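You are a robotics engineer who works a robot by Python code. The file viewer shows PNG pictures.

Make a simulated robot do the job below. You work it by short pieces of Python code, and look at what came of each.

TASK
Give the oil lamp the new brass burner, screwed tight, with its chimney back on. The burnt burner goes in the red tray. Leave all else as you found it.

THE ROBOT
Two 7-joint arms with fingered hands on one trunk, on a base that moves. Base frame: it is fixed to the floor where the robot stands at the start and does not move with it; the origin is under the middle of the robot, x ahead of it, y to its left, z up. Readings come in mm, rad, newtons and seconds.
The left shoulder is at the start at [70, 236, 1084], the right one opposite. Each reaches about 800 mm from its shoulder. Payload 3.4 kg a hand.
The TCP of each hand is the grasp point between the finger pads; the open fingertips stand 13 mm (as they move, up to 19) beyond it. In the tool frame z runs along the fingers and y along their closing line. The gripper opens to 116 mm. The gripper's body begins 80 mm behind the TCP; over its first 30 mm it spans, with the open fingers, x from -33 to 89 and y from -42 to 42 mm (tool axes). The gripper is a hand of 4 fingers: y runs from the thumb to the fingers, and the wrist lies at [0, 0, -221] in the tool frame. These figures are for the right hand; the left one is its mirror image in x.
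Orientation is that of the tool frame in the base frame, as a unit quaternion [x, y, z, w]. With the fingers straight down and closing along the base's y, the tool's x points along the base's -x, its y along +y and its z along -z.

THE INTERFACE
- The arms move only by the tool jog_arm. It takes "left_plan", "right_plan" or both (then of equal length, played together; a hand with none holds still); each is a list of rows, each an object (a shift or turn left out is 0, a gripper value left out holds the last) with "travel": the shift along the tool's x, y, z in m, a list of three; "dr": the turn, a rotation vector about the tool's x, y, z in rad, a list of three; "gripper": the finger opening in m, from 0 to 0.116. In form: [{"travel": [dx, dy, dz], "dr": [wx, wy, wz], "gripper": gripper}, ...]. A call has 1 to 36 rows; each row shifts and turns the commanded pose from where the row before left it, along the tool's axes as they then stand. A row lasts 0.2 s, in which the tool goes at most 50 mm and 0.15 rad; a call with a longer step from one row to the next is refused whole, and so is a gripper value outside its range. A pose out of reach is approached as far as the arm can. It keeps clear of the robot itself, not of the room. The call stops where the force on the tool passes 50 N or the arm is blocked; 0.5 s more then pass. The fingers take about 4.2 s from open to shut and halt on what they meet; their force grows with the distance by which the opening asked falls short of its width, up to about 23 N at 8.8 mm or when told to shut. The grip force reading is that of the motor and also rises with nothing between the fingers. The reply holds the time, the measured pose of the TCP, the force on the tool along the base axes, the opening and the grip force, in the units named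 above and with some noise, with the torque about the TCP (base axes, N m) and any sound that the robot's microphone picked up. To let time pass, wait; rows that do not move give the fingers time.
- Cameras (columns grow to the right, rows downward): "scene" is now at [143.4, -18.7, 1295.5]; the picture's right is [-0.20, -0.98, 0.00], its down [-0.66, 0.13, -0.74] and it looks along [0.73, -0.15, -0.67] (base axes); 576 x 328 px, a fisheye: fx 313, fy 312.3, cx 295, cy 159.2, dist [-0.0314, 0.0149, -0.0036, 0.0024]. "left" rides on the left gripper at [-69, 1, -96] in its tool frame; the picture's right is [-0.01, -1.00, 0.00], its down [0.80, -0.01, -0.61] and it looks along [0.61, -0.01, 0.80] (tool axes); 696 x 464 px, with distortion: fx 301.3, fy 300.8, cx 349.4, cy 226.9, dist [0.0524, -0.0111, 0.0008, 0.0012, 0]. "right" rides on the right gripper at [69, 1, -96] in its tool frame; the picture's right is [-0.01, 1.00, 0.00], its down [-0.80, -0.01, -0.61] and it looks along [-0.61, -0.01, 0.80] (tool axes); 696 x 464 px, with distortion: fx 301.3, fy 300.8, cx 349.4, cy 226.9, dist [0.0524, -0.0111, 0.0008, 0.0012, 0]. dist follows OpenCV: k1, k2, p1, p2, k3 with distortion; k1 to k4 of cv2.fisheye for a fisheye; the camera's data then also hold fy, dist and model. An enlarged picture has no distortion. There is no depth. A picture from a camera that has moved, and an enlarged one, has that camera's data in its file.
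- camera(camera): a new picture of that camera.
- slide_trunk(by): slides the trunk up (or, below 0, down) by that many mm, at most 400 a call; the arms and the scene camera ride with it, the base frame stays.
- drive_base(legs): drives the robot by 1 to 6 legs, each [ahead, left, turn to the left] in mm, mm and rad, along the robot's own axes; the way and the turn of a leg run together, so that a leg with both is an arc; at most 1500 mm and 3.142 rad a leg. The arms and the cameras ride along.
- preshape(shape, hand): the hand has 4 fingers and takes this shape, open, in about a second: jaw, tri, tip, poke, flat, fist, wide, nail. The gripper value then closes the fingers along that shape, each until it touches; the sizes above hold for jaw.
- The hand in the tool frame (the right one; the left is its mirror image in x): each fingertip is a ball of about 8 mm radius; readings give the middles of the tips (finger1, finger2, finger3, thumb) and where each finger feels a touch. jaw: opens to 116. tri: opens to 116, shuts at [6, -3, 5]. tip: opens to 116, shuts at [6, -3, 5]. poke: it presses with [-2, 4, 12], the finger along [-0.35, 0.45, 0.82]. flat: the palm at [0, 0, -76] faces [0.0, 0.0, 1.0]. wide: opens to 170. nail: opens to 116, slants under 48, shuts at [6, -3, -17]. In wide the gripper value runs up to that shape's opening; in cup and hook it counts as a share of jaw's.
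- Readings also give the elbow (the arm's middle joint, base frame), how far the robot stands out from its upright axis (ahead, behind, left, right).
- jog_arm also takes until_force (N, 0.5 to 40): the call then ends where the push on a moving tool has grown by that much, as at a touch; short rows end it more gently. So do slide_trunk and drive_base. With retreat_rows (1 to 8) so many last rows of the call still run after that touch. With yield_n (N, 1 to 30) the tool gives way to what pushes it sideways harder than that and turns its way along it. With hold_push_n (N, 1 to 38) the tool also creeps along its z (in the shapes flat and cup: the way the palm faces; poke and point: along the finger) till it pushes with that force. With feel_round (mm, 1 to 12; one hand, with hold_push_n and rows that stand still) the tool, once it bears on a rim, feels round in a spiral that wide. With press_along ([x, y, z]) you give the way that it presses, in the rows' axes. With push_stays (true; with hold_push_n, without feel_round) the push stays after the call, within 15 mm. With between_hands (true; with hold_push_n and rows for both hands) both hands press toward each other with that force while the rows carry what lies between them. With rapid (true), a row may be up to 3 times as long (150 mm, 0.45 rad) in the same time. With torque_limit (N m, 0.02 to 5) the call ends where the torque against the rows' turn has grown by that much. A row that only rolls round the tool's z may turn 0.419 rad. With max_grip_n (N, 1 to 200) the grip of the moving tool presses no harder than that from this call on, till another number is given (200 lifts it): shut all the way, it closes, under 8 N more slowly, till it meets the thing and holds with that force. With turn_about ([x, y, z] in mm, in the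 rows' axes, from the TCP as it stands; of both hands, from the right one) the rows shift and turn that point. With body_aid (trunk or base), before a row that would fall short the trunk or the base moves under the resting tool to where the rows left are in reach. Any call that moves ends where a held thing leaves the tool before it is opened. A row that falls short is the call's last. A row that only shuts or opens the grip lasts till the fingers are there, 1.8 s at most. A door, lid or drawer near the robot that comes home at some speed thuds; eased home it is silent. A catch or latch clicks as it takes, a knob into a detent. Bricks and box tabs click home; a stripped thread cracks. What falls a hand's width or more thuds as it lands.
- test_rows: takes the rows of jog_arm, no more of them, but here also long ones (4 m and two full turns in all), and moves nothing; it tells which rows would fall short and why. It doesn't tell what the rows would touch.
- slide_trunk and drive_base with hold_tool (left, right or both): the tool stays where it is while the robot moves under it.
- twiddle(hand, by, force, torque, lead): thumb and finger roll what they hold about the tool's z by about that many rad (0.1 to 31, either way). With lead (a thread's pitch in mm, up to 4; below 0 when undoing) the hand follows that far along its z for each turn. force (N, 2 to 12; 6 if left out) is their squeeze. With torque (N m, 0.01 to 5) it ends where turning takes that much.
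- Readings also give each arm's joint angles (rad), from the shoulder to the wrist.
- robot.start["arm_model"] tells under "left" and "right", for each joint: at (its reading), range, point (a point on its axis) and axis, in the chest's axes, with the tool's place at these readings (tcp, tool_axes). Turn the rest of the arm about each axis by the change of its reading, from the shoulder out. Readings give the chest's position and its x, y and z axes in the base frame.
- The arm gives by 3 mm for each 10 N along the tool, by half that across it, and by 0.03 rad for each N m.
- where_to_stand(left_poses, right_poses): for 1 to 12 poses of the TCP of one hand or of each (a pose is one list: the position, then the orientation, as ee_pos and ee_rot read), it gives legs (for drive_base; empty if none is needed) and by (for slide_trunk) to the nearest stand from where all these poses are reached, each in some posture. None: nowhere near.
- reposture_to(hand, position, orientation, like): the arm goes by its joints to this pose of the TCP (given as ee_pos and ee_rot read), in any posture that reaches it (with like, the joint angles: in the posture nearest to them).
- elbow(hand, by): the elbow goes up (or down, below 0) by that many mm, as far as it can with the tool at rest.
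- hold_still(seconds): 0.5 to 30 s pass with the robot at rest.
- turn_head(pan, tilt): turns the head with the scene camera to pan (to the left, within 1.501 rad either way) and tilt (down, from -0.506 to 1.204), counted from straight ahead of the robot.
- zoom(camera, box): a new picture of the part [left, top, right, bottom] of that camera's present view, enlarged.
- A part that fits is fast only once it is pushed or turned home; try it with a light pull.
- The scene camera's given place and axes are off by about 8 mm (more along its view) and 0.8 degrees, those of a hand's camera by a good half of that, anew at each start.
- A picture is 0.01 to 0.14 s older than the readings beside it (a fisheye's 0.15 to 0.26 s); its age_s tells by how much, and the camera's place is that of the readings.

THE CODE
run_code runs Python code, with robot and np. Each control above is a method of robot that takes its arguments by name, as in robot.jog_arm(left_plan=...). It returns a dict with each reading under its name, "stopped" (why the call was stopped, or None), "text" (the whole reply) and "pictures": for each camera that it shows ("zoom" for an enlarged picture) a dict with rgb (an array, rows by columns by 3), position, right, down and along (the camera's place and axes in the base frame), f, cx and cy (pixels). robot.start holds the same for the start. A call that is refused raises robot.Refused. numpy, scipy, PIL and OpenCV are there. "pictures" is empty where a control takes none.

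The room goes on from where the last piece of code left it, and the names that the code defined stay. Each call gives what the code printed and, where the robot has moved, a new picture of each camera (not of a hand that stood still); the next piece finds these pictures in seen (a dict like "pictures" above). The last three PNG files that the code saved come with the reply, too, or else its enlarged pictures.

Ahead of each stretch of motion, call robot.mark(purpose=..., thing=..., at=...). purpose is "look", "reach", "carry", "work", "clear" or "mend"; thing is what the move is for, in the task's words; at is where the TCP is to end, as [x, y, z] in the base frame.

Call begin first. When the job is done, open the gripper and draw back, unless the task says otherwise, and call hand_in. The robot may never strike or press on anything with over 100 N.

Request:
begin()

```text
The code runs in /workdir/runs/start0.
time_s: 0.0
left_ee_pos: [476.5, 129.6, 1091.4]
left_ee_rot: [0.0, 1.0, 0.0, -0.001]
left_ft_force: [0.6, -0.5, -1.1]
left_torque: [0.02, 0.04, -0.01]
left_opening: 116.0
left_grip_force: 0.1
left_shape: jaw
left_fingertips: [[-19.0, 65.7, 5.8], [19.8, 65.7, 5.0], [18.5, -66.3, 5.1], [-19.1, -65.8, 4.5]]
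left_joint angles: [1.925, 0.504, -1.333, 1.412, -1.304, 2.011, -0.565]
left_elbow: [304.4, 344.6, 1177.0]
right_ee_pos: [430.4, -245.4, 1028.5]
right_ee_rot: [0.0, 1.0, 0.0, -0.001]
right_ft_force: [-0.6, 0.0, 0.2]
right_torque: [-0.01, 0.0, -0.04]
right_opening: 116.0
right_grip_force: 0.1
right_shape: jaw
right_fingertips: [[19.1, 66.2, 4.8], [-18.8, 66.9, 4.9], [-18.3, -66.5, 4.5], [18.7, -65.8, 4.4]]
right_joint angles: [1.695, 0.976, -1.192, 1.845, -1.358, 2.011, 2.501]
right_elbow: [243.8, -449.6, 1115.3]
trunk travel left (down, up): [-591.0, 349.0]
robot x, y, heading: [0.9, 0.8, 0.003]
stands out: [573.0, 263.0, 415.0, 520.0]
chest position: [3.1, -1.4, 1084.8]
chest axes: [[1.0, 0.0, -0.0029], [0.0, 1.0, 0.0005], [0.0029, -0.0005, 1.0]]
head pan, tilt: [-0.199, 0.731]
at 0 s; pictures: scene, right, left
```

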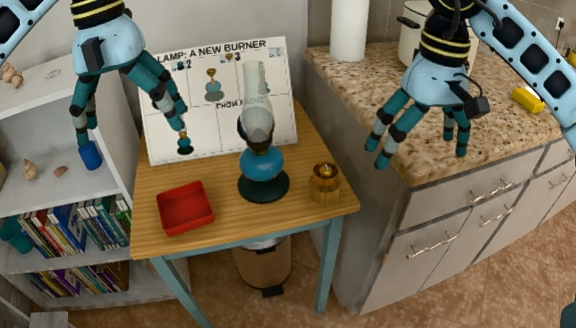

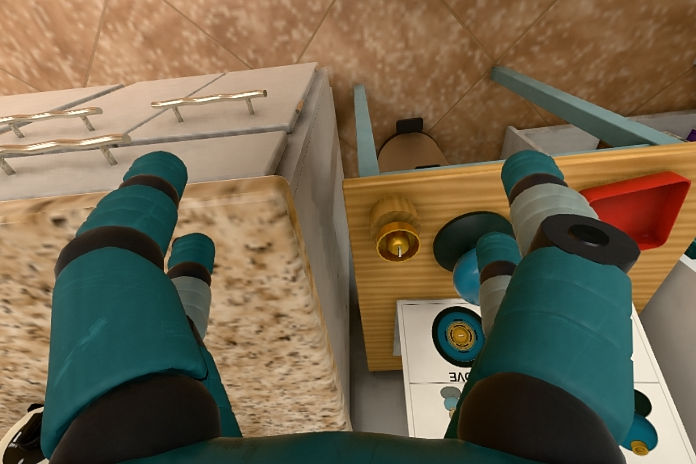

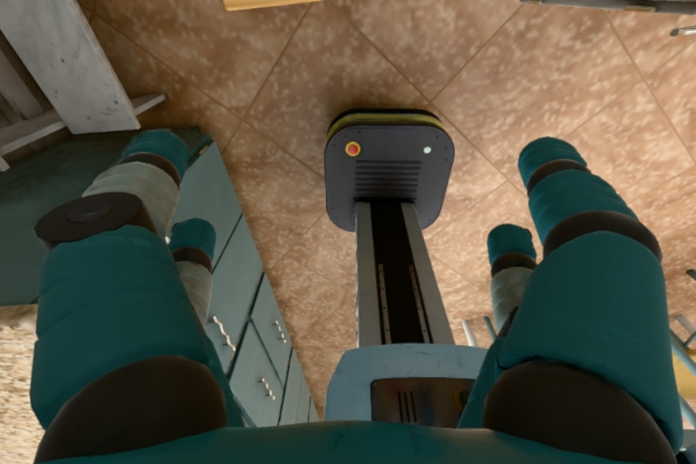

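```python
import numpy as np, cv2
from PIL import Image
print(robot.start.keys())
print(robot.start['arm_model'])
def save(p,name):
    Image.fromarray(np.asarray(p['rgb']).astype(np.uint8)).save(name)
a=robot.zoom(camera='scene',box=[135,30,305,170]); pa=a['pictures']['zoom']; save(pa,'card.png')
print({k:v for k,v in pa.items() if k!='rgb'}, pa['rgb'].shape)
b=robot.zoom(camera='scene',box=[200,50,360,220]); pb=b['pictures']['zoom']; save(pb,'lamp.png')
c=robot.zoom(camera='right',box=[340,170,540,410]); pc=c['pictures']['zoom']; save(pc,'r.png')
print(a['text'])
```

```text
dict_keys(['stopped', 'text', 'time_s', 'left_ee_pos', 'left_ee_rot', 'left_ft_force', 'left_torque', 'left_opening', 'left_grip_force', 'left_shape', 'left_fingertips', 'left_joint angles', 'left_elbow', 'right_ee_pos', 'right_ee_rot', 'right_ft_force', 'right_torque', 'right_opening', 'right_grip_force', 'right_shape', 'right_fingertips', 'right_joint angles', 'right_elbow', 'trunk travel left (down, up)', 'robot x, y, heading', 'stands out', 'chest position', 'chest axes', 'head pan, tilt', 'pictures', 'arm_model'])
{'left': {'at': [1.92545, 0.50423, -1.33343, 1.41162, -1.30463, 2.01079, -0.56566], 'range': [[-1.15192, 2.96706], [-0.40143, 2.56563], [-2.56563, 2.56563], [0.03491, 2.51327], [-2.86234, 2.86234], [-2.00713, 2.00713], [-3.00197, 3.00197]], 'point': [[66.9, 169.8, 0.2], [66.9, 236.7, 0.2], [134.2, 276.3, 25.3], [301.4, 344.4, 94.9], [369.9, 287.8, 143.5], [469.6, 130.3, 232.0], [469.9, 130.2, 177.0]], 'axis': [[0.0, -1.0, 0.0005], [-0.35, 0.0005, 0.9368], [-0.8202, -0.4832, -0.3062], [0.4466, -0.2063, -0.8706], [-0.483, 0.7635, -0.4287], [0.8441, 0.5361, 0.0037], [-0.0048, 0.0006, 1.0]], 'slides': [False, False, False, False, False, False, False], 'tcp': [470.7, 130.1, 10.5], 'tool_axes':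 [[-1.0, -0.0002, -0.0048], [-0.0002, 1.0, -0.0006], [0.0048, -0.0006, -1.0]]}, 'right': {'at': [1.69541, 0.97494, -1.19189, 1.84464, -1.35874, 2.01062, 2.50193], 'range': [[-1.15192, 2.96706], [-0.40143, 2.56563], [-2.56563, 2.56563], [0.03491, 2.51327], [-2.86234, 2.86234], [-2.00713, 2.00713], [-3.00197, 3.00197]], 'point': [[66.9, -168.6, 0.4], [66.9, -235.5, 0.4], [112.5, -303.4, 6.3], [239.6, -446.9, 33.4], [312.8, -395.2, 80.5], [423.9, -245.4, 168.8], [424.2, -245.4, 113.8]], 'axis': [[0.0, -1.0, 0.0005], [0.1272, -0.0005, -0.9919], [0.5566, -0.8277, 0.0718], [-0.4219, -0.2071, 0.8827], [0.5384, 0.726, 0.4277], [-0.8019, 0.5974, -0.0047], [0.005, -0.0011, -1.0]], 'slides': [False, False, False, False, False, False, False], 'tcp': [425.0, -245.6, -52.6], 'tool_axes': [[-1.0, 0.0005, -0.005], [0.0005, 1.0, -0.0011], [0.005, -0.0011, -1.0]]}}
{'position': array([ 143.4,  -18.7, 1295.5]), 'right': array([-1.977e-01, -9.803e-01,  1.000e-04]), 'down': array([-0.6573,  0.1325, -0.7419]), 'along': array([ 0.7272, -0.1467, -0.6705]), 'f': 895.3, 'cx': 545.4, 'cy': 491.4, 'age_s': 0.192} (576, 576, 3)
2.86 times; it has an f, cx and cy of its own
at 0 s; pictures: card.png, lamp.png, r.png
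```

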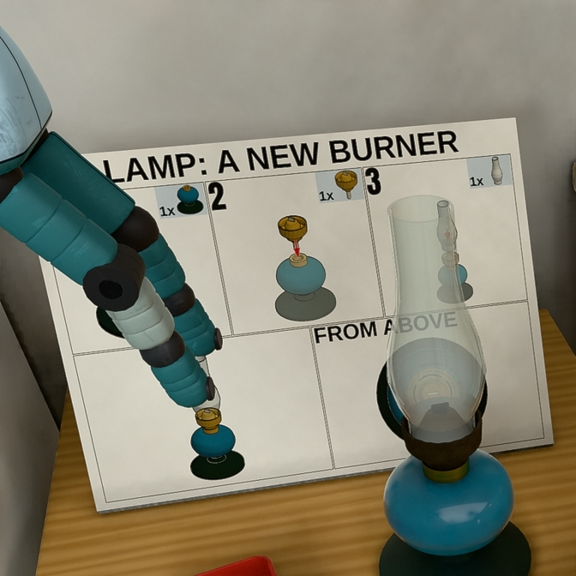

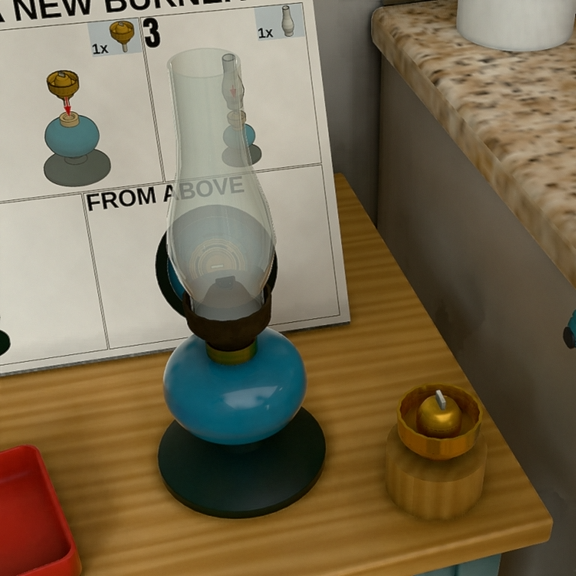

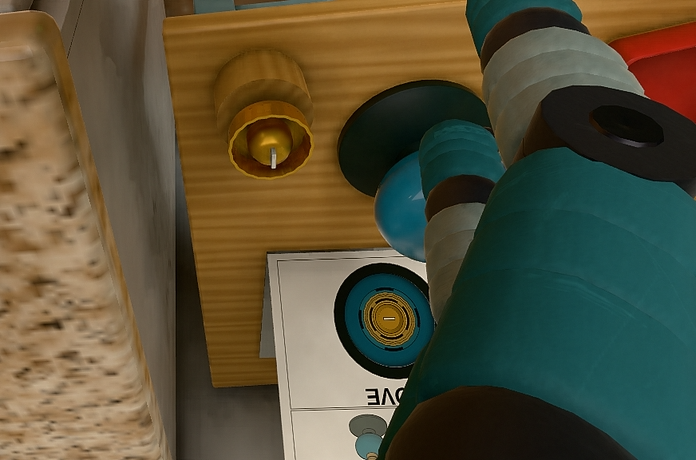

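```python
def Z(cam,box,name=None):
    r=robot.zoom(camera=cam,box=box); p=r['pictures']['zoom']
    if name: save(p,name)
    return p
z1=Z('scene',[225,110,305,210],'z1.png')
z2=Z('scene',[295,150,355,210],'z2.png')
z3=Z('scene',[190,45,250,105],'z3.png')
for p in (z1,z2,z3): print({k:v for k,v in p.items() if k!='rgb'}, p['rgb'].shape)
for k,p in robot.start['pictures'].items(): print(k,{k:v for k,v in p.items() if k!='rgb'})
```

```text
{'position': array([ 143.4,  -18.7, 1295.5]), 'right': array([-1.977e-01, -9.803e-01,  1.000e-04]), 'down': array([-0.6573,  0.1325, -0.7419]), 'along': array([ 0.7272, -0.1467, -0.6705]), 'f': 1747.0, 'cx': 460.7, 'cy': 283.1, 'age_s': 0.192} (576, 576, 3)
{'position': array([ 143.4,  -18.7, 1295.5]), 'right': array([-1.977e-01, -9.803e-01,  1.000e-04]), 'down': array([-0.6573,  0.1325, -0.7419]), 'along': array([ 0.7272, -0.1467, -0.6705]), 'f': 2148.7, 'cx': 77.1, 'cy': 140.9, 'age_s': 0.192} (576, 576, 3)
{'position': array([ 143.4,  -18.7, 1295.5]), 'right': array([-1.977e-01, -9.803e-01,  1.000e-04]), 'down': array([-0.6573,  0.1325, -0.7419]), 'along': array([ 0.7272, -0.1467, -0.6705]), 'f': 2148.7, 'cx': 841.7, 'cy': 909.9, 'age_s': 0.192} (576, 576, 3)
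scene {'position': array([ 143.4,  -18.7, 1295.5]), 'right': array([-1.977e-01, -9.803e-01,  1.000e-04]), 'down': array([-0.6573,  0.1325, -0.7419]), 'along': array([ 0.7272, -0.1467, -0.6705]), 'f': 313.0, 'cx': 295.0, 'cy': 159.2, 'fy': 312.3, 'dist': array([-0.0314,  0.0149, -0.0036,  0.0024]), 'model': 'fisheye', 'age_s': 0.192}
right {'position': array([ 363.1, -246.8, 1124. ]), 'right': array([ 0.0095,  1.    , -0.0021]), 'down': array([ 0.7956, -0.0062,  0.6057]), 'along': array([ 0.6057, -0.0074, -0.7957]), 'f': 301.3, 'cx': 349.4, 'cy': 226.9, 'fy': 300.8, 'dist': array([ 0.0524, -0.0111,  0.0008,  0.0012,  0.    ]), 'model': 'radial', 'age_s': 0.033}
left {'position': array([ 547.6,  130.3, 1187.8]), 'right': array([ 9.6e-03, -1.0e+00, -5.0e-04]), 'down': array([-0.794 , -0.0079,  0.6079]), 'along': array([-0.6079, -0.0055, -0.7941]), 'f': 301.3, 'cx': 349.4, 'cy': 226.9, 'fy': 300.8, 'dist': array([ 0.0524, -0.0111,  0.0008,  0.0012,  0.    ]), 'model': 'radial', 'age_s': 0.038}
at 0 s; pictures: z1.png, z2.png, z3.png
```

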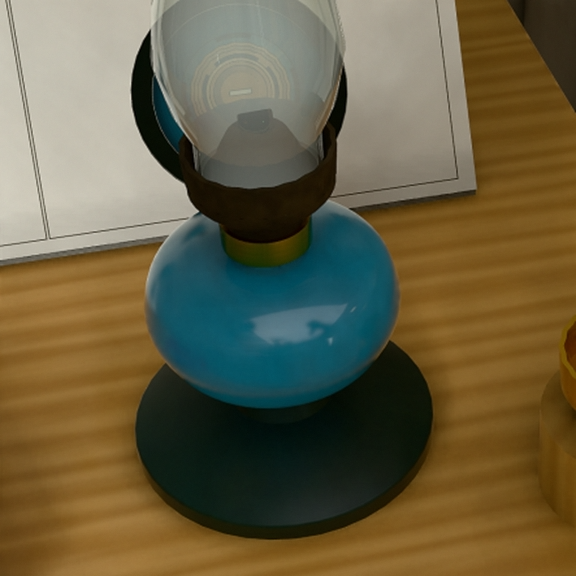

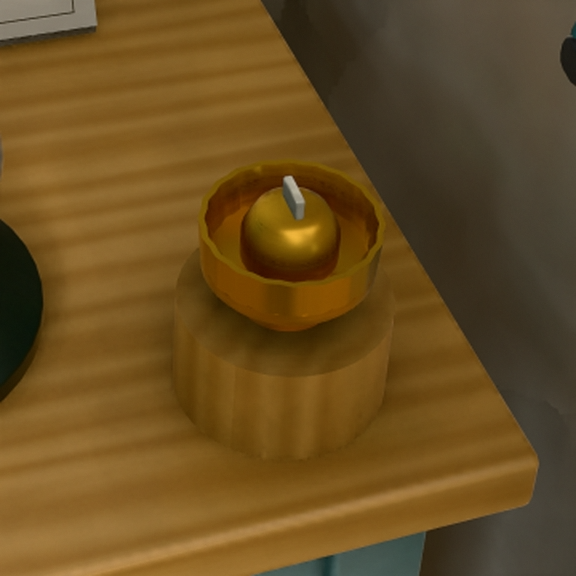

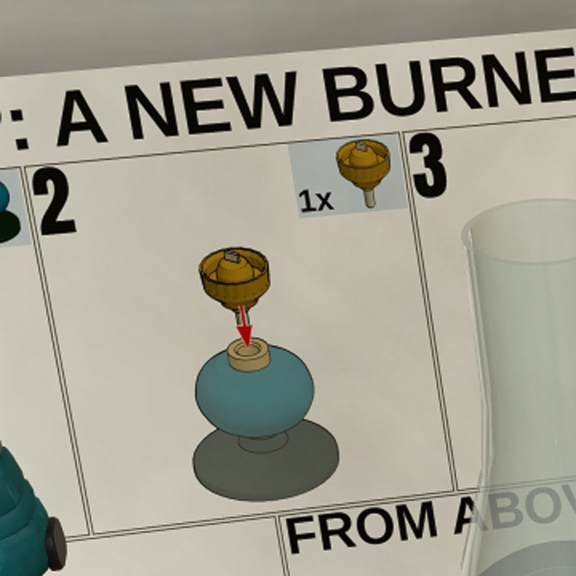

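```python
from scipy.spatial.transform import Rotation as Rot
def ray(p,u,v):
    x=(u-p['cx'])/p['f']; y=(v-p['cy'])/p.get('fy',p['f'])
    if 'dist' in p:
        K=np.array([[p['f'],0,p['cx']],[0,p.get('fy',p['f']),p['cy']],[0,0,1.]])
        pt=np.array([[[u,v]]],float)
        if p['model']=='fisheye': x,y=cv2.fisheye.undistortPoints(pt,K,np.array(p['dist']))[0,0]
        else: x,y=cv2.undistortPoints(pt,K,np.array(p['dist']))[0,0]
    d=x*np.array(p['right'])+y*np.array(p['down'])+np.array(p['along'])
    return np.array(p['position'],float), d/np.linalg.norm(d)
def proj(p,P):
    P=np.atleast_2d(np.array(P,float))-np.array(p['position'])
    c=np.stack([P@np.array(p['right']),P@np.array(p['down']),P@np.array(p['along'])],1)
    K=np.array([[p['f'],0,p['cx']],[0,p.get('fy',p['f']),p['cy']],[0,0,1.]])
    if 'dist' in p:
        if p['model']=='fisheye': uv=cv2.fisheye.projectPoints(c[None],np.zeros(3),np.zeros(3),K,np.array(p['dist']))[0][0]
        else: uv=cv2.projectPoints(c,np.zeros(3),np.zeros(3),K,np.array(p['dist']))[0][:,0]
        return uv
    return np.stack([c[:,0]/c[:,2]*K[0,0]+K[0,2],c[:,1]/c[:,2]*K[1,1]+K[1,2]],1)
def tri(*rs):
    A=np.zeros((3,3));b=np.zeros(3)
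    for o,d in rs:
        M=np.eye(3)-np.outer(d,d);A+=M;b+=M@o
    X=np.linalg.solve(A,b)
    return X,[float(np.linalg.norm(np.cross(X-o,d))) for o,d in rs]
def onz(p,u,v,z):
    o,d=ray(p,u,v); return o+d*(z-o[2])/d[2]
np.set_printoptions(precision=2,suppress=True)
r1=Z('right',[335,170,465,270],'r1.png')
r2=Z('right',[420,195,530,315],'r2.png')
r3=Z('right',[560,130,696,270],'r3.png')
print('corner',tri(ray(z2,538,463),ray(pc,163,17)))
print('wick',tri(ray(z2,294,191),ray(pc,274,159)))
print('card corner',tri(ray(z1,476,190),ray(pc,268,252)))
```

```text
corner (array([ 569.77, -260.86,  732.01]), [3.3800419733813554, 3.380041973381262])
wick (array([ 623.81, -184.8 ,  826.38]), [6.0322173311961835, 6.032217331196226])
card corner (array([ 816.47, -161.65,  746.55]), [7.299160816140715, 7.299160816140856])
at 0 s; pictures: r1.png, r2.png, r3.png
```

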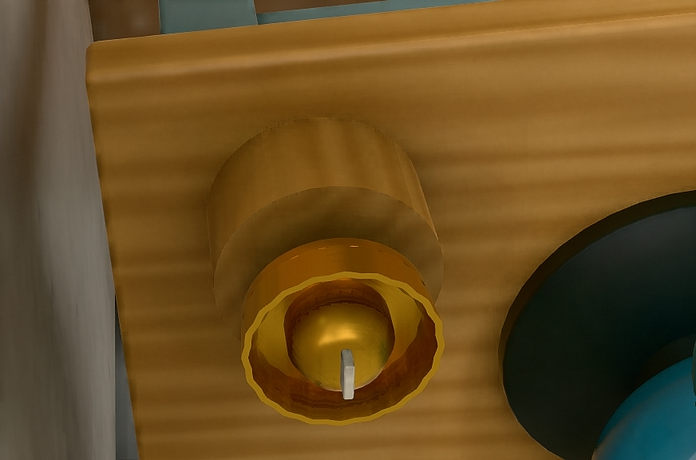

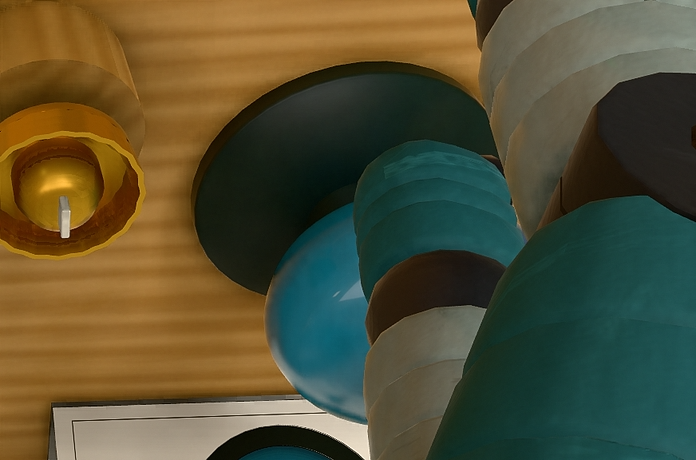

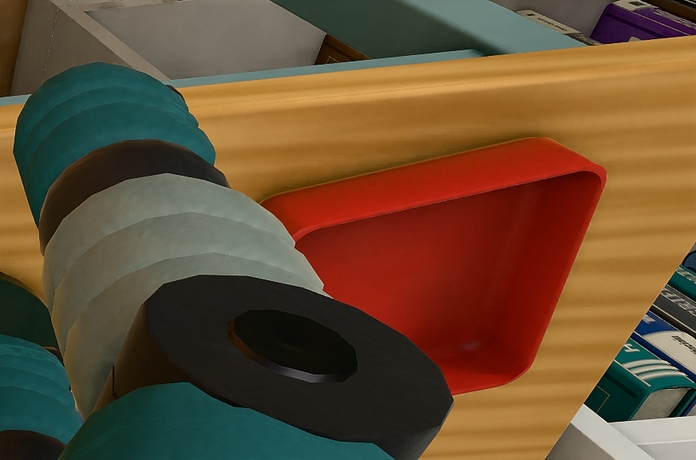

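```python
from scipy.optimize import least_squares
def fitc(p,pts,z):
    P=np.array([onz(p,u,v,z)[:2] for u,v in pts])
    f=lambda q: np.linalg.norm(P-q[:2],axis=1)-q[2]
    s=least_squares(f,[*P.mean(0),30]); return s.x, np.abs(s.fun).max()
foot_s=[(136,428),(150,385),(160,370),(433,412),(420,370),(395,343),(280,526),(200,507),(370,500),(415,460)]
foot_r=[(196,215),(205,180),(240,133),(300,94),(385,73),(440,82),(215,258),(260,292)]
rim_s=[(199,225),(207,195),(240,168),(290,161),(345,172),(375,198),(385,228),(370,260),(330,282),(290,286),(245,279),(212,255)]
rim_r=[(242,355),(256,314),(295,283),(345,271),(400,283),(432,310),(444,345),(432,380),(395,412),(335,425),(280,414),(252,388)]
for z in (730,740,750,760):
    print(z,'foot',fitc(z1,foot_s,z),fitc(r2,foot_r,z))
for z in (790,800,810,820,830):
    print(z,'rim',fitc(z2,rim_s,z),fitc(r1,rim_r,z))
s0=robot.start['pictures']['scene']
z4=Z('scene',[145,170,225,250],'z4.png')
z5=Z('scene',[225,52,290,117],'z5.png')
z6=Z('scene',[355,90,480,180],'z6.png')
```

```text
730 foot (array([688.13, -48.88,  65.21]), np.float64(1.1277406942262473)) (array([706.13, -37.12,  66.51]), np.float64(1.0280661459414233))
740 foot (array([678.5 , -48.35,  64.05]), np.float64(1.107798329254564)) (array([697.43, -42.44,  64.82]), np.float64(1.0019730973783965))
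750 foot (array([668.87, -47.82,  62.9 ]), np.float64(1.087855963213073)) (array([688.72, -47.76,  63.13]), np.float64(0.9758800470587659))
760 foot (array([659.23, -47.28,  61.75]), np.float64(1.0679136005845322)) (array([680.01, -53.08,  61.44]), np.float64(0.9497869941804851))
790 rim (array([ 637.72, -192.03,   31.05]), np.float64(0.9375293097376911)) (array([ 654.24, -178.69,   32.27]), np.float64(0.7459976962777652))
800 rim (array([ 627.94, -188.6 ,   30.43]), np.float64(0.9189827356580729)) (array([ 645.53, -180.73,   31.3 ]), np.float64(0.7236624360620496))
810 rim (array([ 618.16, -185.17,   29.82]), np.float64(0.9004361615033716)) (array([ 636.81, -182.77,   30.34]), np.float64(0.7013271754413388))
820 rim (array([ 608.38, -181.74,   29.2 ]), np.float64(0.8818895873745838)) (array([ 628.09, -184.81,   29.37]), np.float64(0.6789919150892629))
830 rim (array([ 598.6 , -178.31,   28.59]), np.float64(0.8633430137375093)) (array([ 619.38, -186.85,   28.41]), np.float64(0.6566566544178158))
at 0 s; pictures: z4.png, z5.png, z6.png
```

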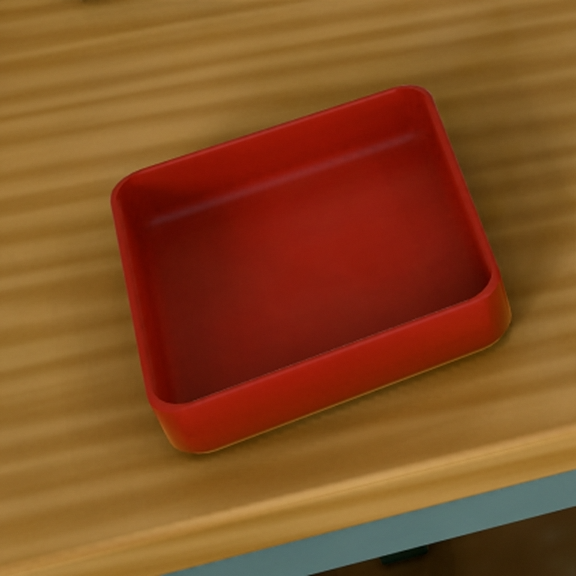

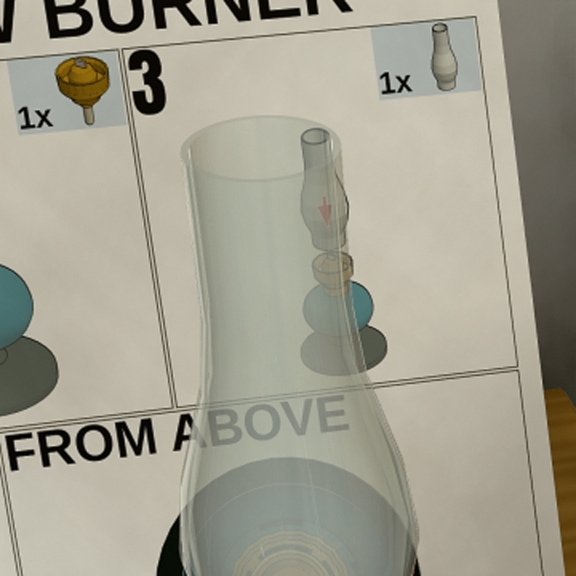

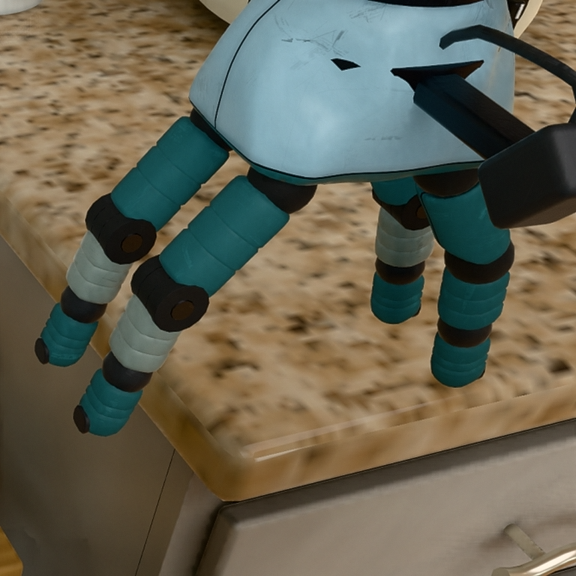

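```python
st=robot.start
def tips(r,h):
    R=Rot.from_quat(r[h+'_ee_rot']); return np.array(r[h+'_ee_pos'])+R.apply(np.array(r[h+'_fingertips']))
def overlay(p,Ps,name,rad=8,col=(255,0,0)):
    im=np.ascontiguousarray(np.asarray(p['rgb']).astype(np.uint8)).copy()
    for P in Ps:
        uv=proj(p,P)[0]; d=(np.array(P)-p['position'])@np.array(p['along'])
        cv2.circle(im,(int(round(uv[0])),int(round(uv[1]))),max(1,int(rad*p['f']/d)),col,1); cv2.circle(im,(int(round(uv[0])),int(round(uv[1]))),1,col,-1)
    Image.fromarray(im).save(name)
overlay(z6,tips(st,'right'),'o1.png')
z7=Z('scene',[60,60,200,180])
overlay(z7,tips(st,'left'),'o2.png')
overlay(st['pictures']['right'],tips(st,'right'),'o3.png')
print(proj(z6,tips(st,'right')),proj(z7,tips(st,'left')))
```

```text
[[ 75.67 405.8 ]
 [ 34.26 338.45]
 [361.13 295.23]
 [417.21 355.63]] [[198.93 321.38]
 [163.23 373.92]
 [504.67 334.26]
 [510.84 286.36]]
at 0 s; pictures: o1.png, o2.png, o3.png
```

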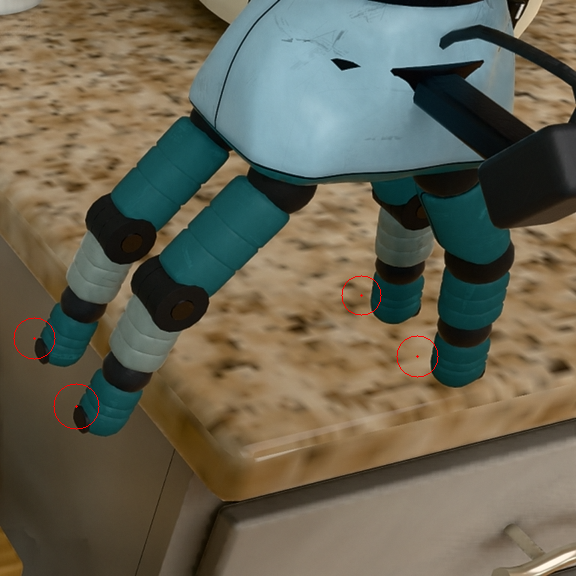

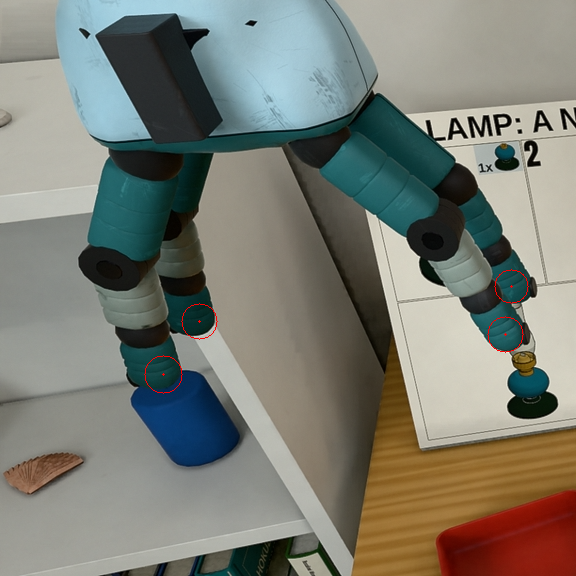

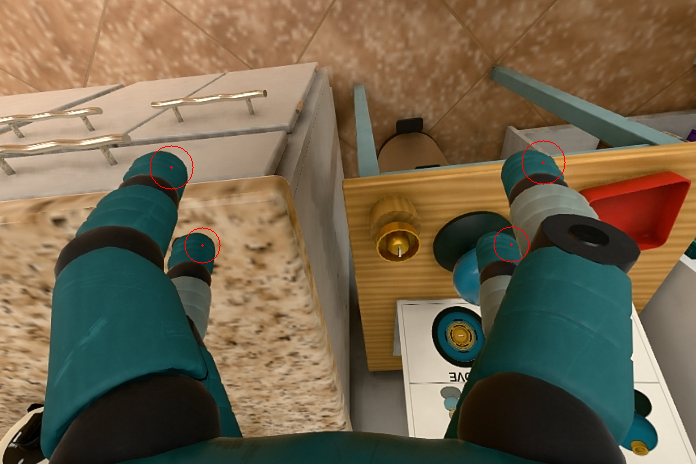

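```python
for i in range(3):
    r=robot.camera(camera='right'); print(r.keys() if i==0 else '', r['text'][:300]); p=r['pictures']['right']; print(p['position'],p['along'])
f1=Z('right',[100,135,240,285],'f1.png')
f2=Z('right',[450,135,590,285],'f2.png')
f3=Z('left',[100,120,240,270]); f4=Z('left',[465,120,605,270])
Image.fromarray(np.hstack([f3['rgb'],f4['rgb']]).astype(np.uint8)).save('f34.png')
print(f1['rgb'].shape,f2['rgb'].shape,f3['rgb'].shape,f4['rgb'].shape)
```

```text
dict_keys(['stopped', 'text', 'taken', 'pictures']) taken
[ 363.1 -246.8 1124. ] [ 0.61 -0.01 -0.8 ]
 taken
[ 363.1 -246.8 1124. ] [ 0.61 -0.01 -0.8 ]
 taken
[ 363.1 -246.8 1124. ] [ 0.61 -0.01 -0.8 ]
(460, 696, 3) (460, 696, 3) (460, 696, 3) (460, 696, 3)
at 0 s; pictures: f1.png, f2.png, f34.png
```

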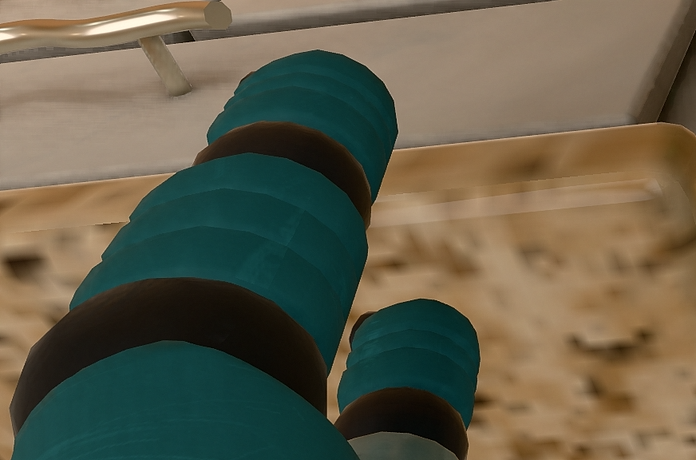

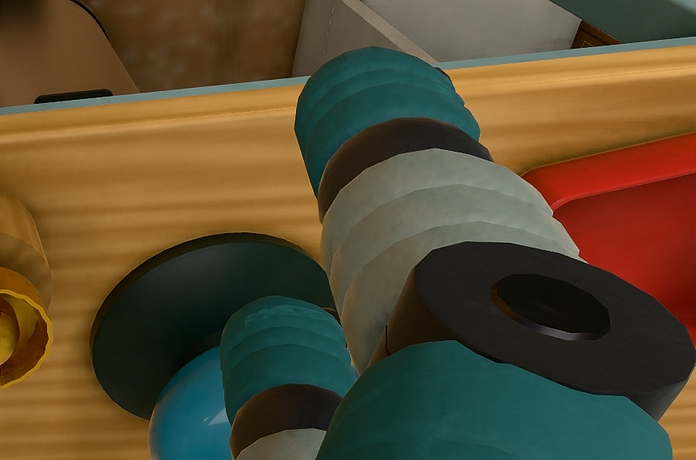

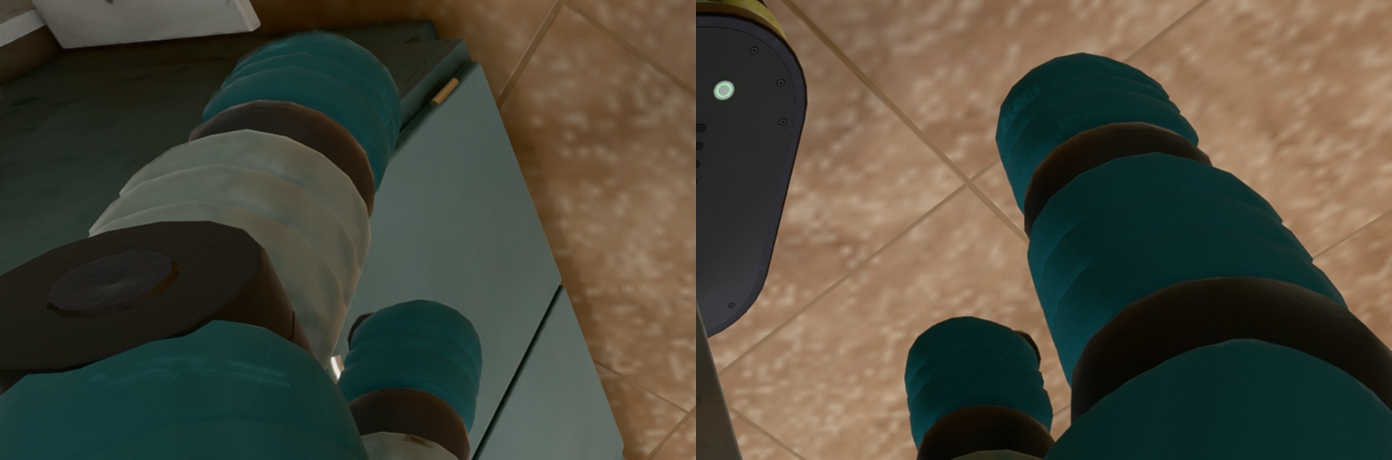

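```python
def corr(p,d):
    # d: shift (3) and rotation vector (3) in the camera's own axes
    A=np.stack([p['right'],p['down'],p['along']],1); U,_,Vt=np.linalg.svd(A); A=U@Vt
    B=A@Rot.from_rotvec(d[3:6]).as_matrix()
    q=dict(p); q['position']=np.array(p['position'])+A@d[:3]; q['right'],q['down'],q['along']=B[:,0],B[:,1],B[:,2]
    return q
NT={'right':np.array([[19,66,5],[-19,66,5],[-19,-66,5],[19,-66,5.]]),'left':np.array([[-19,66,5],[19,66,5],[19,-66,5],[-19,-66,5.]])}
sil=[('right',f1,3,[(398,128),(393,98),(373,72),(345,56),(318,50),(285,56)]),
('right',f1,2,[(480,355),(477,332),(463,312),(443,302),(420,298),(395,303)]),
('right',f2,0,[(294,123),(298,97),(310,75),(337,54),(370,46),(405,51)]),
('right',f2,1,[(220,345),(222,328),(232,313),(252,300),(277,295),(303,298)]),
('left',f3,0,[(402,110),(396,80),(378,55),(350,38),(320,31),(285,35)]),
('left',f3,1,[(482,355),(479,335),(465,315),(445,304),(420,300),(395,304)]),
('left',f4,3,[(300,132),(304,103),(318,80),(348,60),(385,53),(420,58)]),
('left',f4,2,[(209,375),(212,350),(224,332),(245,320),(270,316),(297,320)])]
sct=[('right',z6,[(108,413),(63,346),(395,300),(459,361)]),('left',z7,[(191,316),(153,369),(500,332),(510,285)])]
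def circ_res(p,pts,c,z,r):
    return [ (np.linalg.norm(onz(p,u,v,z)[:2]-c)-r) for u,v in pts]
def res0(x):
    D={'scene':x[0:6],'right':x[6:12],'left':x[12:18]}; rad,dz,dy=x[18:21]
    out=list(x[0:3]/[7,7,10])+list(x[3:6]/0.011)+list(x[6:9]/4)+list(x[9:12]/0.006)+list(x[12:15]/4)+list(x[15:18]/0.006)+[(rad-8.5)/1,dz/2,dy/1]
    T={h:np.array(st[h+'_ee_pos'])+Rot.from_quat(st[h+'_ee_rot']).apply(NT[h]+np.stack([np.zeros(4),np.sign(NT[h][:,1])*dy,np.full(4,dz)],1)) for h in NT}
    for h,p,i,pts in sil:
        q=corr(p,D[h])
        for u,v in pts:
            o,d=ray(q,u,v); out.append((np.linalg.norm(np.cross(T[h][i]-o,d))-rad)/0.5)
    for h,p,pts in sct:
        out+=list(((proj(corr(p,D['scene']),T[h])-np.array(pts))/3).ravel())
    S=lambda p:corr(p,D['scene']); R_=lambda p:corr(p,D['right'])
    for k,(a,b) in enumerate([((z2,538,463),(r1,89,46)),((z2,294,192),(r1,348,381)),((z1,476,190),(r2,52,406))]):
        X=x[21+3*k:24+3*k]
        for q,(p,u,v) in ((S,a),(R_,b)):
            o,d=ray(q(p),u,v); out+=list(np.cross(X-o,d)/(1.5 if k==0 else 0.7))
    fo=x[30:34]; ri=x[34:38]
    out+=circ_res(S(z1),foot_s,fo[:2],fo[2],fo[3])+circ_res(R_(r2),foot_r,fo[:2],fo[2],fo[3])
    out+=circ_res(S(z2),rim_s,ri[:2],ri[2],ri[3])+circ_res(R_(r1),rim_r,ri[:2],ri[2],ri[3])
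    return np.array(out)
x0=np.r_[np.zeros(18),8.5,0,0,570,-261,732,624,-185,826,816,-161,746,690,-48,748,64,620,-184,815,30]
s=least_squares(res0,x0,x_scale=np.r_[np.tile([1,1,1,.002,.002,.002],3),np.ones(20)]); x=s.x
print(s.cost); print('scene',x[:3],np.degrees(x[3:6]));print('right',x[6:9],np.degrees(x[9:12]));print('left',x[12:15],np.degrees(x[15:18]));print(x[18:21]);print(x[21:30].reshape(3,3),x[30:34],x[34:38])
print('sd',np.sqrt(np.diag(np.linalg.inv(s.jac.T@s.jac)))[21:])
CAL={'scene':x[0:6].copy(),'right':x[6:12].copy(),'left':x[12:18].copy()}; X0=x.copy()
```

```text
27.75916806746731
scene [-3.24  5.98 14.27] [ 1.23 -0.35 -0.15]
right [ 3.72 -1.31 -3.01] [ 0.23  0.25 -0.14]
left [-1.13  4.57  4.86] [-0.26  0.02 -0.43]
[ 7.69 -0.62 -0.07]
[[ 567.1  -251.03  747.06]
 [ 627.68 -178.21  828.33]
 [ 824.51 -155.    747.11]] [681.05 -43.37 753.59  62.55] [ 628.01 -178.19  815.34   29.72]
sd [4.19 2.   6.43 3.01 1.01 3.67 6.83 1.54 6.22 3.57 1.24 4.44 0.54 2.73
 0.96 3.48 0.29]
at 0 s; pictures: none, as the robot has not moved
```

```python
S=lambda p:corr(p,CAL['scene']); RC=lambda p:corr(p,CAL['right']); LC=lambda p:corr(p,CAL['left'])
L=np.array([681.,-43.4])
def ring(p,pts,c):
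    s=least_squares(lambda q:circ_res(p,pts,c,q[0],q[1]),[850,25]); return s.x,np.abs(s.fun).max()
print('chim top',ring(S(z5),[(181,152),(200,127),(260,114),(320,124),(342,146),(320,171),(260,183),(205,174)],L))
print('chim top free',fitc(S(z5),[(181,152),(200,127),(260,114),(320,124),(342,146),(320,171),(260,183),(205,174)],1035))
print('old rim',ring(S(z1),[(179,145),(190,168),(225,186),(262,189),(300,179),(328,158),(337,133)],L))
print('collar top',ring(S(z1),[(221,226),(235,238),(266,243),(297,235),(311,219)],L))
print('collar bottom',ring(S(z1),[(223,250),(240,263),(268,267),(297,258),(311,242)],L))
B=np.array([628,-178.2])
print('block top',ring(S(z2),[(175,305),(195,345),(240,370),(290,375),(350,360),(385,330),(394,300)],B))
print('block bottom',ring(S(z2),[(173,380),(190,425),(235,453),(280,459),(340,446),(375,418)],B))
for uv in [(112,185),(425,80),(503,290),(155,415)]: print('tray',onz(S(z4),*uv,775))
for uv in [(185,460),(513,338)]: print('tray bottom',onz(S(z4),*uv,747))
print('tray corner',tri(ray(S(z4),165,403),ray(RC(r3),603,171)))
for n,uv in dict(tabFL=(131,256),tabFR=(360,205),tabBR=(299,100),cardBL=(150,166),cardBR=(297,141)).items(): print(n,onz(S(s0),*uv,747))
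print('counter corner',tri(ray(S(s0),409,181),ray(RC(st['pictures']['right']),283,182)))
def draw(p,c,prof,name=None,im=None,col=(255,0,0)):
    if im is None: im=np.ascontiguousarray(np.asarray(p['rgb']).astype(np.uint8)).copy()
    t=np.linspace(0,2*np.pi,90)
    for z,r in prof:
        uv=proj(p,np.stack([c[0]+r*np.cos(t),c[1]+r*np.sin(t),np.full_like(t,z)],1))
        cv2.polylines(im,[np.round(uv*8).astype(np.int32)],False,col,1,cv2.LINE_AA,3)
    if name: Image.fromarray(im).save(name)
    return im
# fount as an ellipsoid
fo=[(145,305),(152,265),(175,230),(160,357),(200,392),(270,408),(340,392),(385,345),(400,290),(385,243),(350,212)]
def ell_res(q,p,pts,c):
    out=[]
    for u,v in pts:
        o,d=ray(p,u,v); sc=np.array([q[1],q[1],q[2]]); o2=(o-np.r_[c,q[0]])/sc; d2=d/sc; d2/=np.linalg.norm(d2)
        out.append((np.linalg.norm(np.cross(o2,d2))-1)*40)
    return out
e=least_squares(ell_res,[810,50,35],args=(S(z1),fo,L)); print('fount',e.x,np.abs(e.fun).max())
# chimney silhouette: closest approach of rays to the axis
for p,pts in ((z5,[(182,160),(190,250),(198,320),(196,400),(185,480),(181,540),(343,160),(350,260),(360,330),(385,410),(410,490),(417,540)]),(z1,[(151,30),(160,100),(180,140),(345,50),(335,105)])):
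    for u,v in pts:
        o,d=ray(S(p),u,v); t=((L-o[:2])@d[:2])/(d[:2]@d[:2]); P=o+t*d; print((u,v),round(P[2],1),round(float(np.cross(np.r_[d[:2]/np.linalg.norm(d[:2]),0],np.r_[P[:2]-L,0])[2]),1))
z8=Z('scene',[0,20,200,260],'z8.png'); z9=Z('scene',[280,0,576,240],'z9.png')
```

```text
chim top (array([1054.9 ,   20.77]), np.float64(1.6131718070448606))
chim top free (array([727.65, -44.6 ,  22.58]), np.float64(0.8638286951933232))
old rim (array([851.48,  50.71]), np.float64(21.440821613723443))
collar top (array([862.  ,  18.12]), np.float64(0.48744009753687223))
collar bottom (array([850.17,  17.85]), np.float64(1.014508428593789))
block top (array([781.52,  35.77]), np.float64(1.5724935758236214))
block bottom (array([1281.5 ,  504.04]), np.float64(2.8421709430404007e-13))
tray [660.12 216.35 775.  ]
tray [694.09 104.96 775.  ]
tray [582.31  74.21 775.  ]
tray [551.64 185.83 775.  ]
tray bottom [552.96 184.39 747.  ]
tray bottom [583.3   75.56 747.  ]
tray corner (array([555.76, 183.28, 774.43]), [0.48460072793832315, 0.48460072793827214])
tabFL [513.27 271.31 747.  ]
tabFR [ 571.39 -248.56  747.  ]
tabBR [1056.45 -206.33  747.  ]
cardBL [806.16 264.55 747.  ]
cardBR [ 832.28 -154.45  747.  ]
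counter corner (array([ 492.86, -301.5 ,  886.61]), [2.875758239244753, 2.8757582392445515])
fount [819.04  51.05  36.97] 1.0374581402852545
(182, 160) 1053.2 21.3
(190, 250) 1028.9 22.0
(198, 320) 1008.9 22.2
(196, 400) 985.2 25.4
(185, 480) 960.7 31.2
(181, 540) 941.3 34.6
(343, 160) 1050.6 -19.3
(350, 260) 1023.0 -19.3
(360, 330) 1002.5 -20.7
(385, 410) 977.8 -26.0
(410, 490) 951.8 -31.7
(417, 540) 934.8 -33.0
(151, 30) 949.5 34.0
(160, 100) 919.9 34.2
(180, 140) 901.1 29.0
(345, 50) 934.7 -33.4
(335, 105) 910.8 -28.7
at 0 s; pictures: z8.png, z9.png
```

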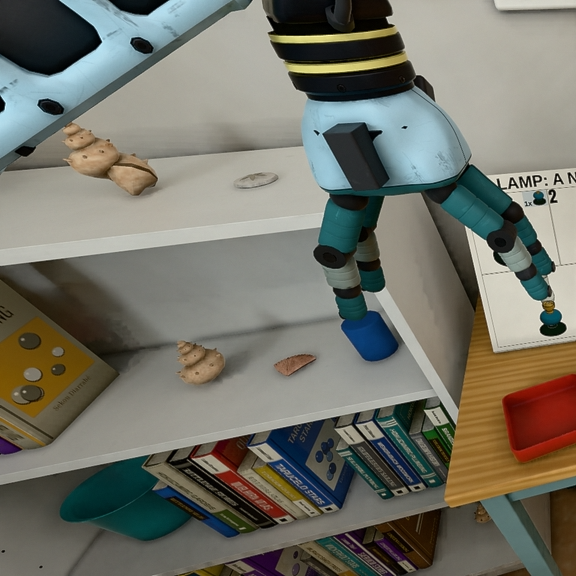

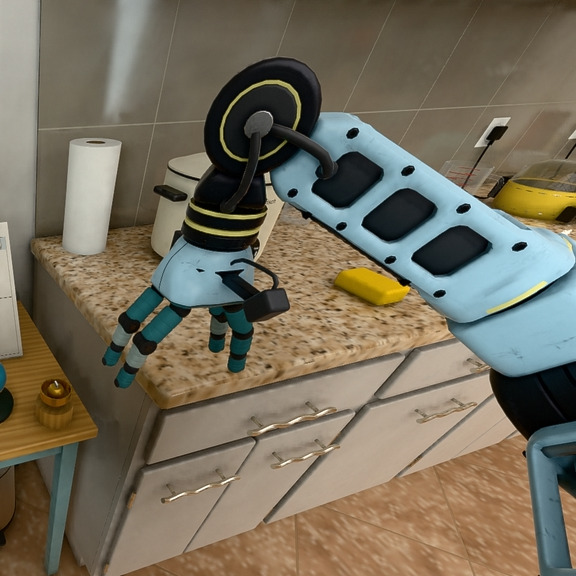

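```python
AM=st['arm_model']
def fk(h,q):
    m=AM[h]; R=np.eye(3); t=np.zeros(3); pts=[]
    for i in range(7):
        a=np.array(m['axis'][i]); a/=np.linalg.norm(a); p=np.array(m['point'][i]); pts.append(R@p+t)
        Ri=Rot.from_rotvec(a*(q[i]-m['at'][i])).as_matrix()
        t=R@(p-Ri@p)+t; R=R@Ri
    return R@np.array(m['tcp'])+t, R@np.array(m['tool_axes']).T, np.array(pts)
def ik(h,P,Rm,chest,q0=None,w=0.3):
    m=AM[h]; rg=np.array(m['range']); q0=np.clip(np.array(m['at']) if q0 is None else q0,rg[:,0]+1e-3,rg[:,1]-1e-3)
    def f(q):
        p,R,_=fk(h,q); return np.r_[p+chest-P,300*Rot.from_matrix(R@Rm.T).as_rotvec(),w*(q-q0)]
    s=least_squares(f,q0,bounds=(rg[:,0],rg[:,1])); return s.x,np.linalg.norm(s.fun[:6]),fk(h,s.x)[2][3]+chest
RD=Rot.from_quat([0,1,0,0])
def down(yaw=0): return Rot.from_euler('z',yaw)*RD
def side(az,pitch=0): return Rot.from_euler('z',az)*Rot.from_euler('y',-(np.pi/2-pitch))*RD
print(side(-0.4).as_matrix())
print('base front',onz(LC(st['pictures']['left']),385,110,100),onz(LC(st['pictures']['left']),385,125,250))
for dx,dz in ((190,0),(190,60),(220,60)):
    ch=np.array([3+dx,-1,1085+dz]); print(dx,dz)
    q=None
    for n,P in (('over',(681,-43,1085)),('park',(750,-165,892)),('burner',(681,-43,893)),('tray',(622,140,815)),('new',(628,-178,812))):
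        q,e,el=ik('right',np.array(P,float),down(0).as_matrix(),ch,q); print('  ',n,q,round(e,1),el)
    q=None
    for k in np.linspace(0,1,8)[1:]:
        P=(1-k)*np.array([476+dx,130,1091+dz])+k*np.array([590,-3,819]); q,e,el=ik('left',P,side(-0.42*k,np.pi/2*(1-k)).as_matrix(),ch,q)
    print('   lpre',q,round(e,1),el)
    q,e,el=ik('left',np.array([676,-41,819.]),side(-0.42).as_matrix(),ch,q); print('   lhold',q,round(e,1),el)
pose=lambda P,R:[*map(float,P),*map(float,R.as_quat())]
w=robot.where_to_stand(left_poses=[pose((590,-3,819),side(-.42)),pose((676,-41,819),side(-.42))],right_poses=[pose(P,down(0)) for P in [(681,-43,1085),(750,-165,892),(681,-43,893),(622,140,815),(628,-178,812)]]); print(w['text'])
```

```text
[[-0.    0.39  0.92]
 [ 0.    0.92 -0.39]
 [-1.    0.   -0.  ]]
base front [219.1    7.71 100.  ] [218.85  20.66 250.  ]
190 0
   over [ 1.87  0.2  -1.28  1.17 -1.42  2.    2.61] 0.0 [ 518.25 -264.83 1175.17]
   park [ 1.55  0.53 -1.45  1.29 -1.62  1.67  2.32] 0.0 [ 510.03 -350.67 1084.09]
   burner [ 1.54  0.35 -1.45  1.48 -1.6   1.68  2.7 ] 0.0 [ 526.47 -303.84 1082.72]
   tray [ 1.43 -0.23 -1.56  1.08 -1.71  1.54  2.88] 0.0 [ 517.01 -145.88 1049.59]
   new [ 1.42  0.87 -1.56  1.93 -1.7   1.51  2.63] 0.0 [ 455.11 -427.98 1056.58]
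   lpre [ 1.88 -0.4  -2.57  2.22 -2.86  1.91  1.24] 55.2 [ 501.03  114.51 1137.45]
   lhold [ 1.91 -0.4  -2.57  1.95 -2.86  1.63  1.17] 59.8 [ 499.28  114.52 1144.95]
190 60
   over [ 1.75  0.27 -1.31  1.32 -1.46  1.91  2.66] 0.0 [ 524.7  -283.32 1202.78]
   park [ 1.45  0.53 -1.49  1.29 -1.67  1.56  2.32] 0.0 [ 508.49 -350.91 1118.71]
   burner [ 1.44  0.35 -1.5   1.48 -1.69  1.58  2.7 ] 0.0 [ 524.44 -304.55 1113.97]
   tray [ 1.31 -0.26 -1.61  1.   -1.8   1.46  2.85] 0.0 [ 508.18 -139.77 1077.59]
   new [ 1.32  0.85 -1.63  1.87 -1.8   1.39  2.62] 0.0 [ 456.19 -422.23 1094.68]
   lpre [ 1.71 -0.4  -2.57  2.08 -2.86  1.89  1.15] 87.6 [ 506.35  114.49 1156.76]
   lhold [ 1.73 -0.4  -2.57  1.81 -2.86  1.62  1.08] 88.7 [ 506.72  115.81 1161.52]
220 60
   over [ 1.75  0.33 -1.3   1.48 -1.42  1.91  2.77] 0.0 [ 552.01 -298.27 1200.97]
   park [ 1.44  0.62 -1.49  1.47 -1.67  1.56  2.42] 0.0 [ 527.1  -372.87 1118.25]
   burner [ 1.44  0.41 -1.51  1.63 -1.69  1.59  2.79] 0.0 [ 550.36 -318.41 1112.96]
   tray [ 1.3  -0.21 -1.63  1.16 -1.81  1.47  2.96] 0.0 [ 541.59 -151.57 1074.43]
   new [ 1.32  0.9  -1.66  2.   -1.83  1.38  2.7 ] 0.0 [ 475.06 -433.91 1096.97]
   lpre [ 1.68 -0.4  -2.57  2.14 -2.86  1.97  1.16] 85.5 [ 536.6   114.49 1148.55]
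   lhold [ 1.73 -0.4  -2.57  1.89 -2.86  1.69  1.11] 83.3 [ 536.08  114.49 1161.55]
legs: [[300.0, 0.0, 0.0]]
by: 0.0
at 0 s; pictures: scene
```

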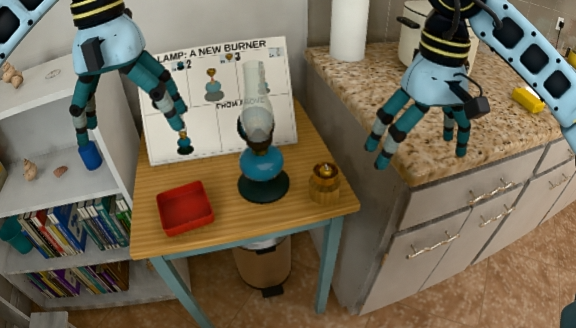

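```python
def ik_el(h,P,Rm,chest,el,q0):
    m=AM[h]; rg=np.array(m['range'])
    def f(q):
        p,R,pts=fk(h,q); return np.r_[p+chest-P,300*Rot.from_matrix(R@Rm.T).as_rotvec(),0.03*(pts[3]+chest-el)]
    s=least_squares(f,np.clip(q0,rg[:,0]+1e-3,rg[:,1]-1e-3),bounds=(rg[:,0],rg[:,1])); return s.x,np.linalg.norm(s.fun[:6]),fk(h,s.x)[2][3]+chest
for dx,dz in ((200,0),(220,30)):
  ch=np.array([3+dx,-1,1085+dz])
  for az in (-0.35,-0.5):
    d=np.array([np.cos(az),np.sin(az),0])
    for back in (95,5):
      for el in ((200,400,850),(350,400,950)):
        q,e,E=ik_el('left',np.array([681,-43,819])-back*d,side(az).as_matrix(),ch,np.array(el),np.array([0.6,0.4,-1.2,1.6,-2,1,0]))
        print(dx,dz,az,back,q,round(e,1),E)
```

```text
200 0 -0.35 95 [-0.64  0.02 -0.6   2.11 -2.04 -0.17 -3.  ] 0.7 [124.97 223.54 851.91]
200 0 -0.35 95 [-0.64  0.02 -0.6   2.11 -2.04 -0.17 -3.  ] 0.8 [125.25 223.95 851.71]
200 0 -0.35 5 [-0.43 -0.28 -0.47  1.88 -2.86  0.02 -2.28] 0.4 [185.27 146.41 839.35]
200 0 -0.35 5 [-0.43 -0.28 -0.47  1.88 -2.86  0.02 -2.28] 0.4 [185.37 146.38 839.32]
200 0 -0.5 95 [-0.59  0.13 -0.51  2.16 -2.86  0.01 -2.03] 0.3 [138.73 258.12 844.64]
200 0 -0.5 95 [-0.59  0.13 -0.51  2.16 -2.86  0.01 -2.03] 0.4 [138.86 258.23 844.58]
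200 0 -0.5 5 [-0.31 -0.06 -0.51  1.91 -2.86  0.1  -2.05] 0.3 [210.64 204.24 818.59]
200 0 -0.5 5 [-0.31 -0.06 -0.51  1.91 -2.86  0.1  -2.05] 0.4 [210.82 204.36 818.54]
220 30 -0.35 95 [-0.47  0.29 -0.81  2.03 -1.84 -0.5  -3.  ] 0.5 [187.8  294.27 866.75]
220 30 -0.35 95 [-0.45  0.3  -0.82  2.03 -1.83 -0.52 -3.  ] 1.1 [190.97 297.09 866.15]
220 30 -0.35 5 [-0.37 -0.08 -0.59  1.82 -1.97 -0.2  -3.  ] 0.7 [213.51 198.62 853.72]
220 30 -0.35 5 [-0.37 -0.07 -0.59  1.82 -1.97 -0.2  -3.  ] 0.9 [214.09 199.38 853.45]
220 30 -0.5 95 [-0.32  0.52 -0.86  2.08 -1.67 -0.47 -2.95] 0.0 [229.96 353.41 874.1 ]
220 30 -0.5 95 [ 0.35  0.74 -1.55  2.08 -1.34 -0.99 -2.9 ] 0.0 [366.23 398.21 907.01]
220 30 -0.5 5 [-0.33  0.03 -0.57  1.86 -1.86 -0.05 -3.  ] 0.8 [225.68 227.83 848.  ]
220 30 -0.5 5 [-0.32  0.04 -0.57  1.85 -1.85 -0.06 -3.  ] 1.2 [227.09 229.91 847.61]
at 0 s; pictures: none, as the robot has not moved
```

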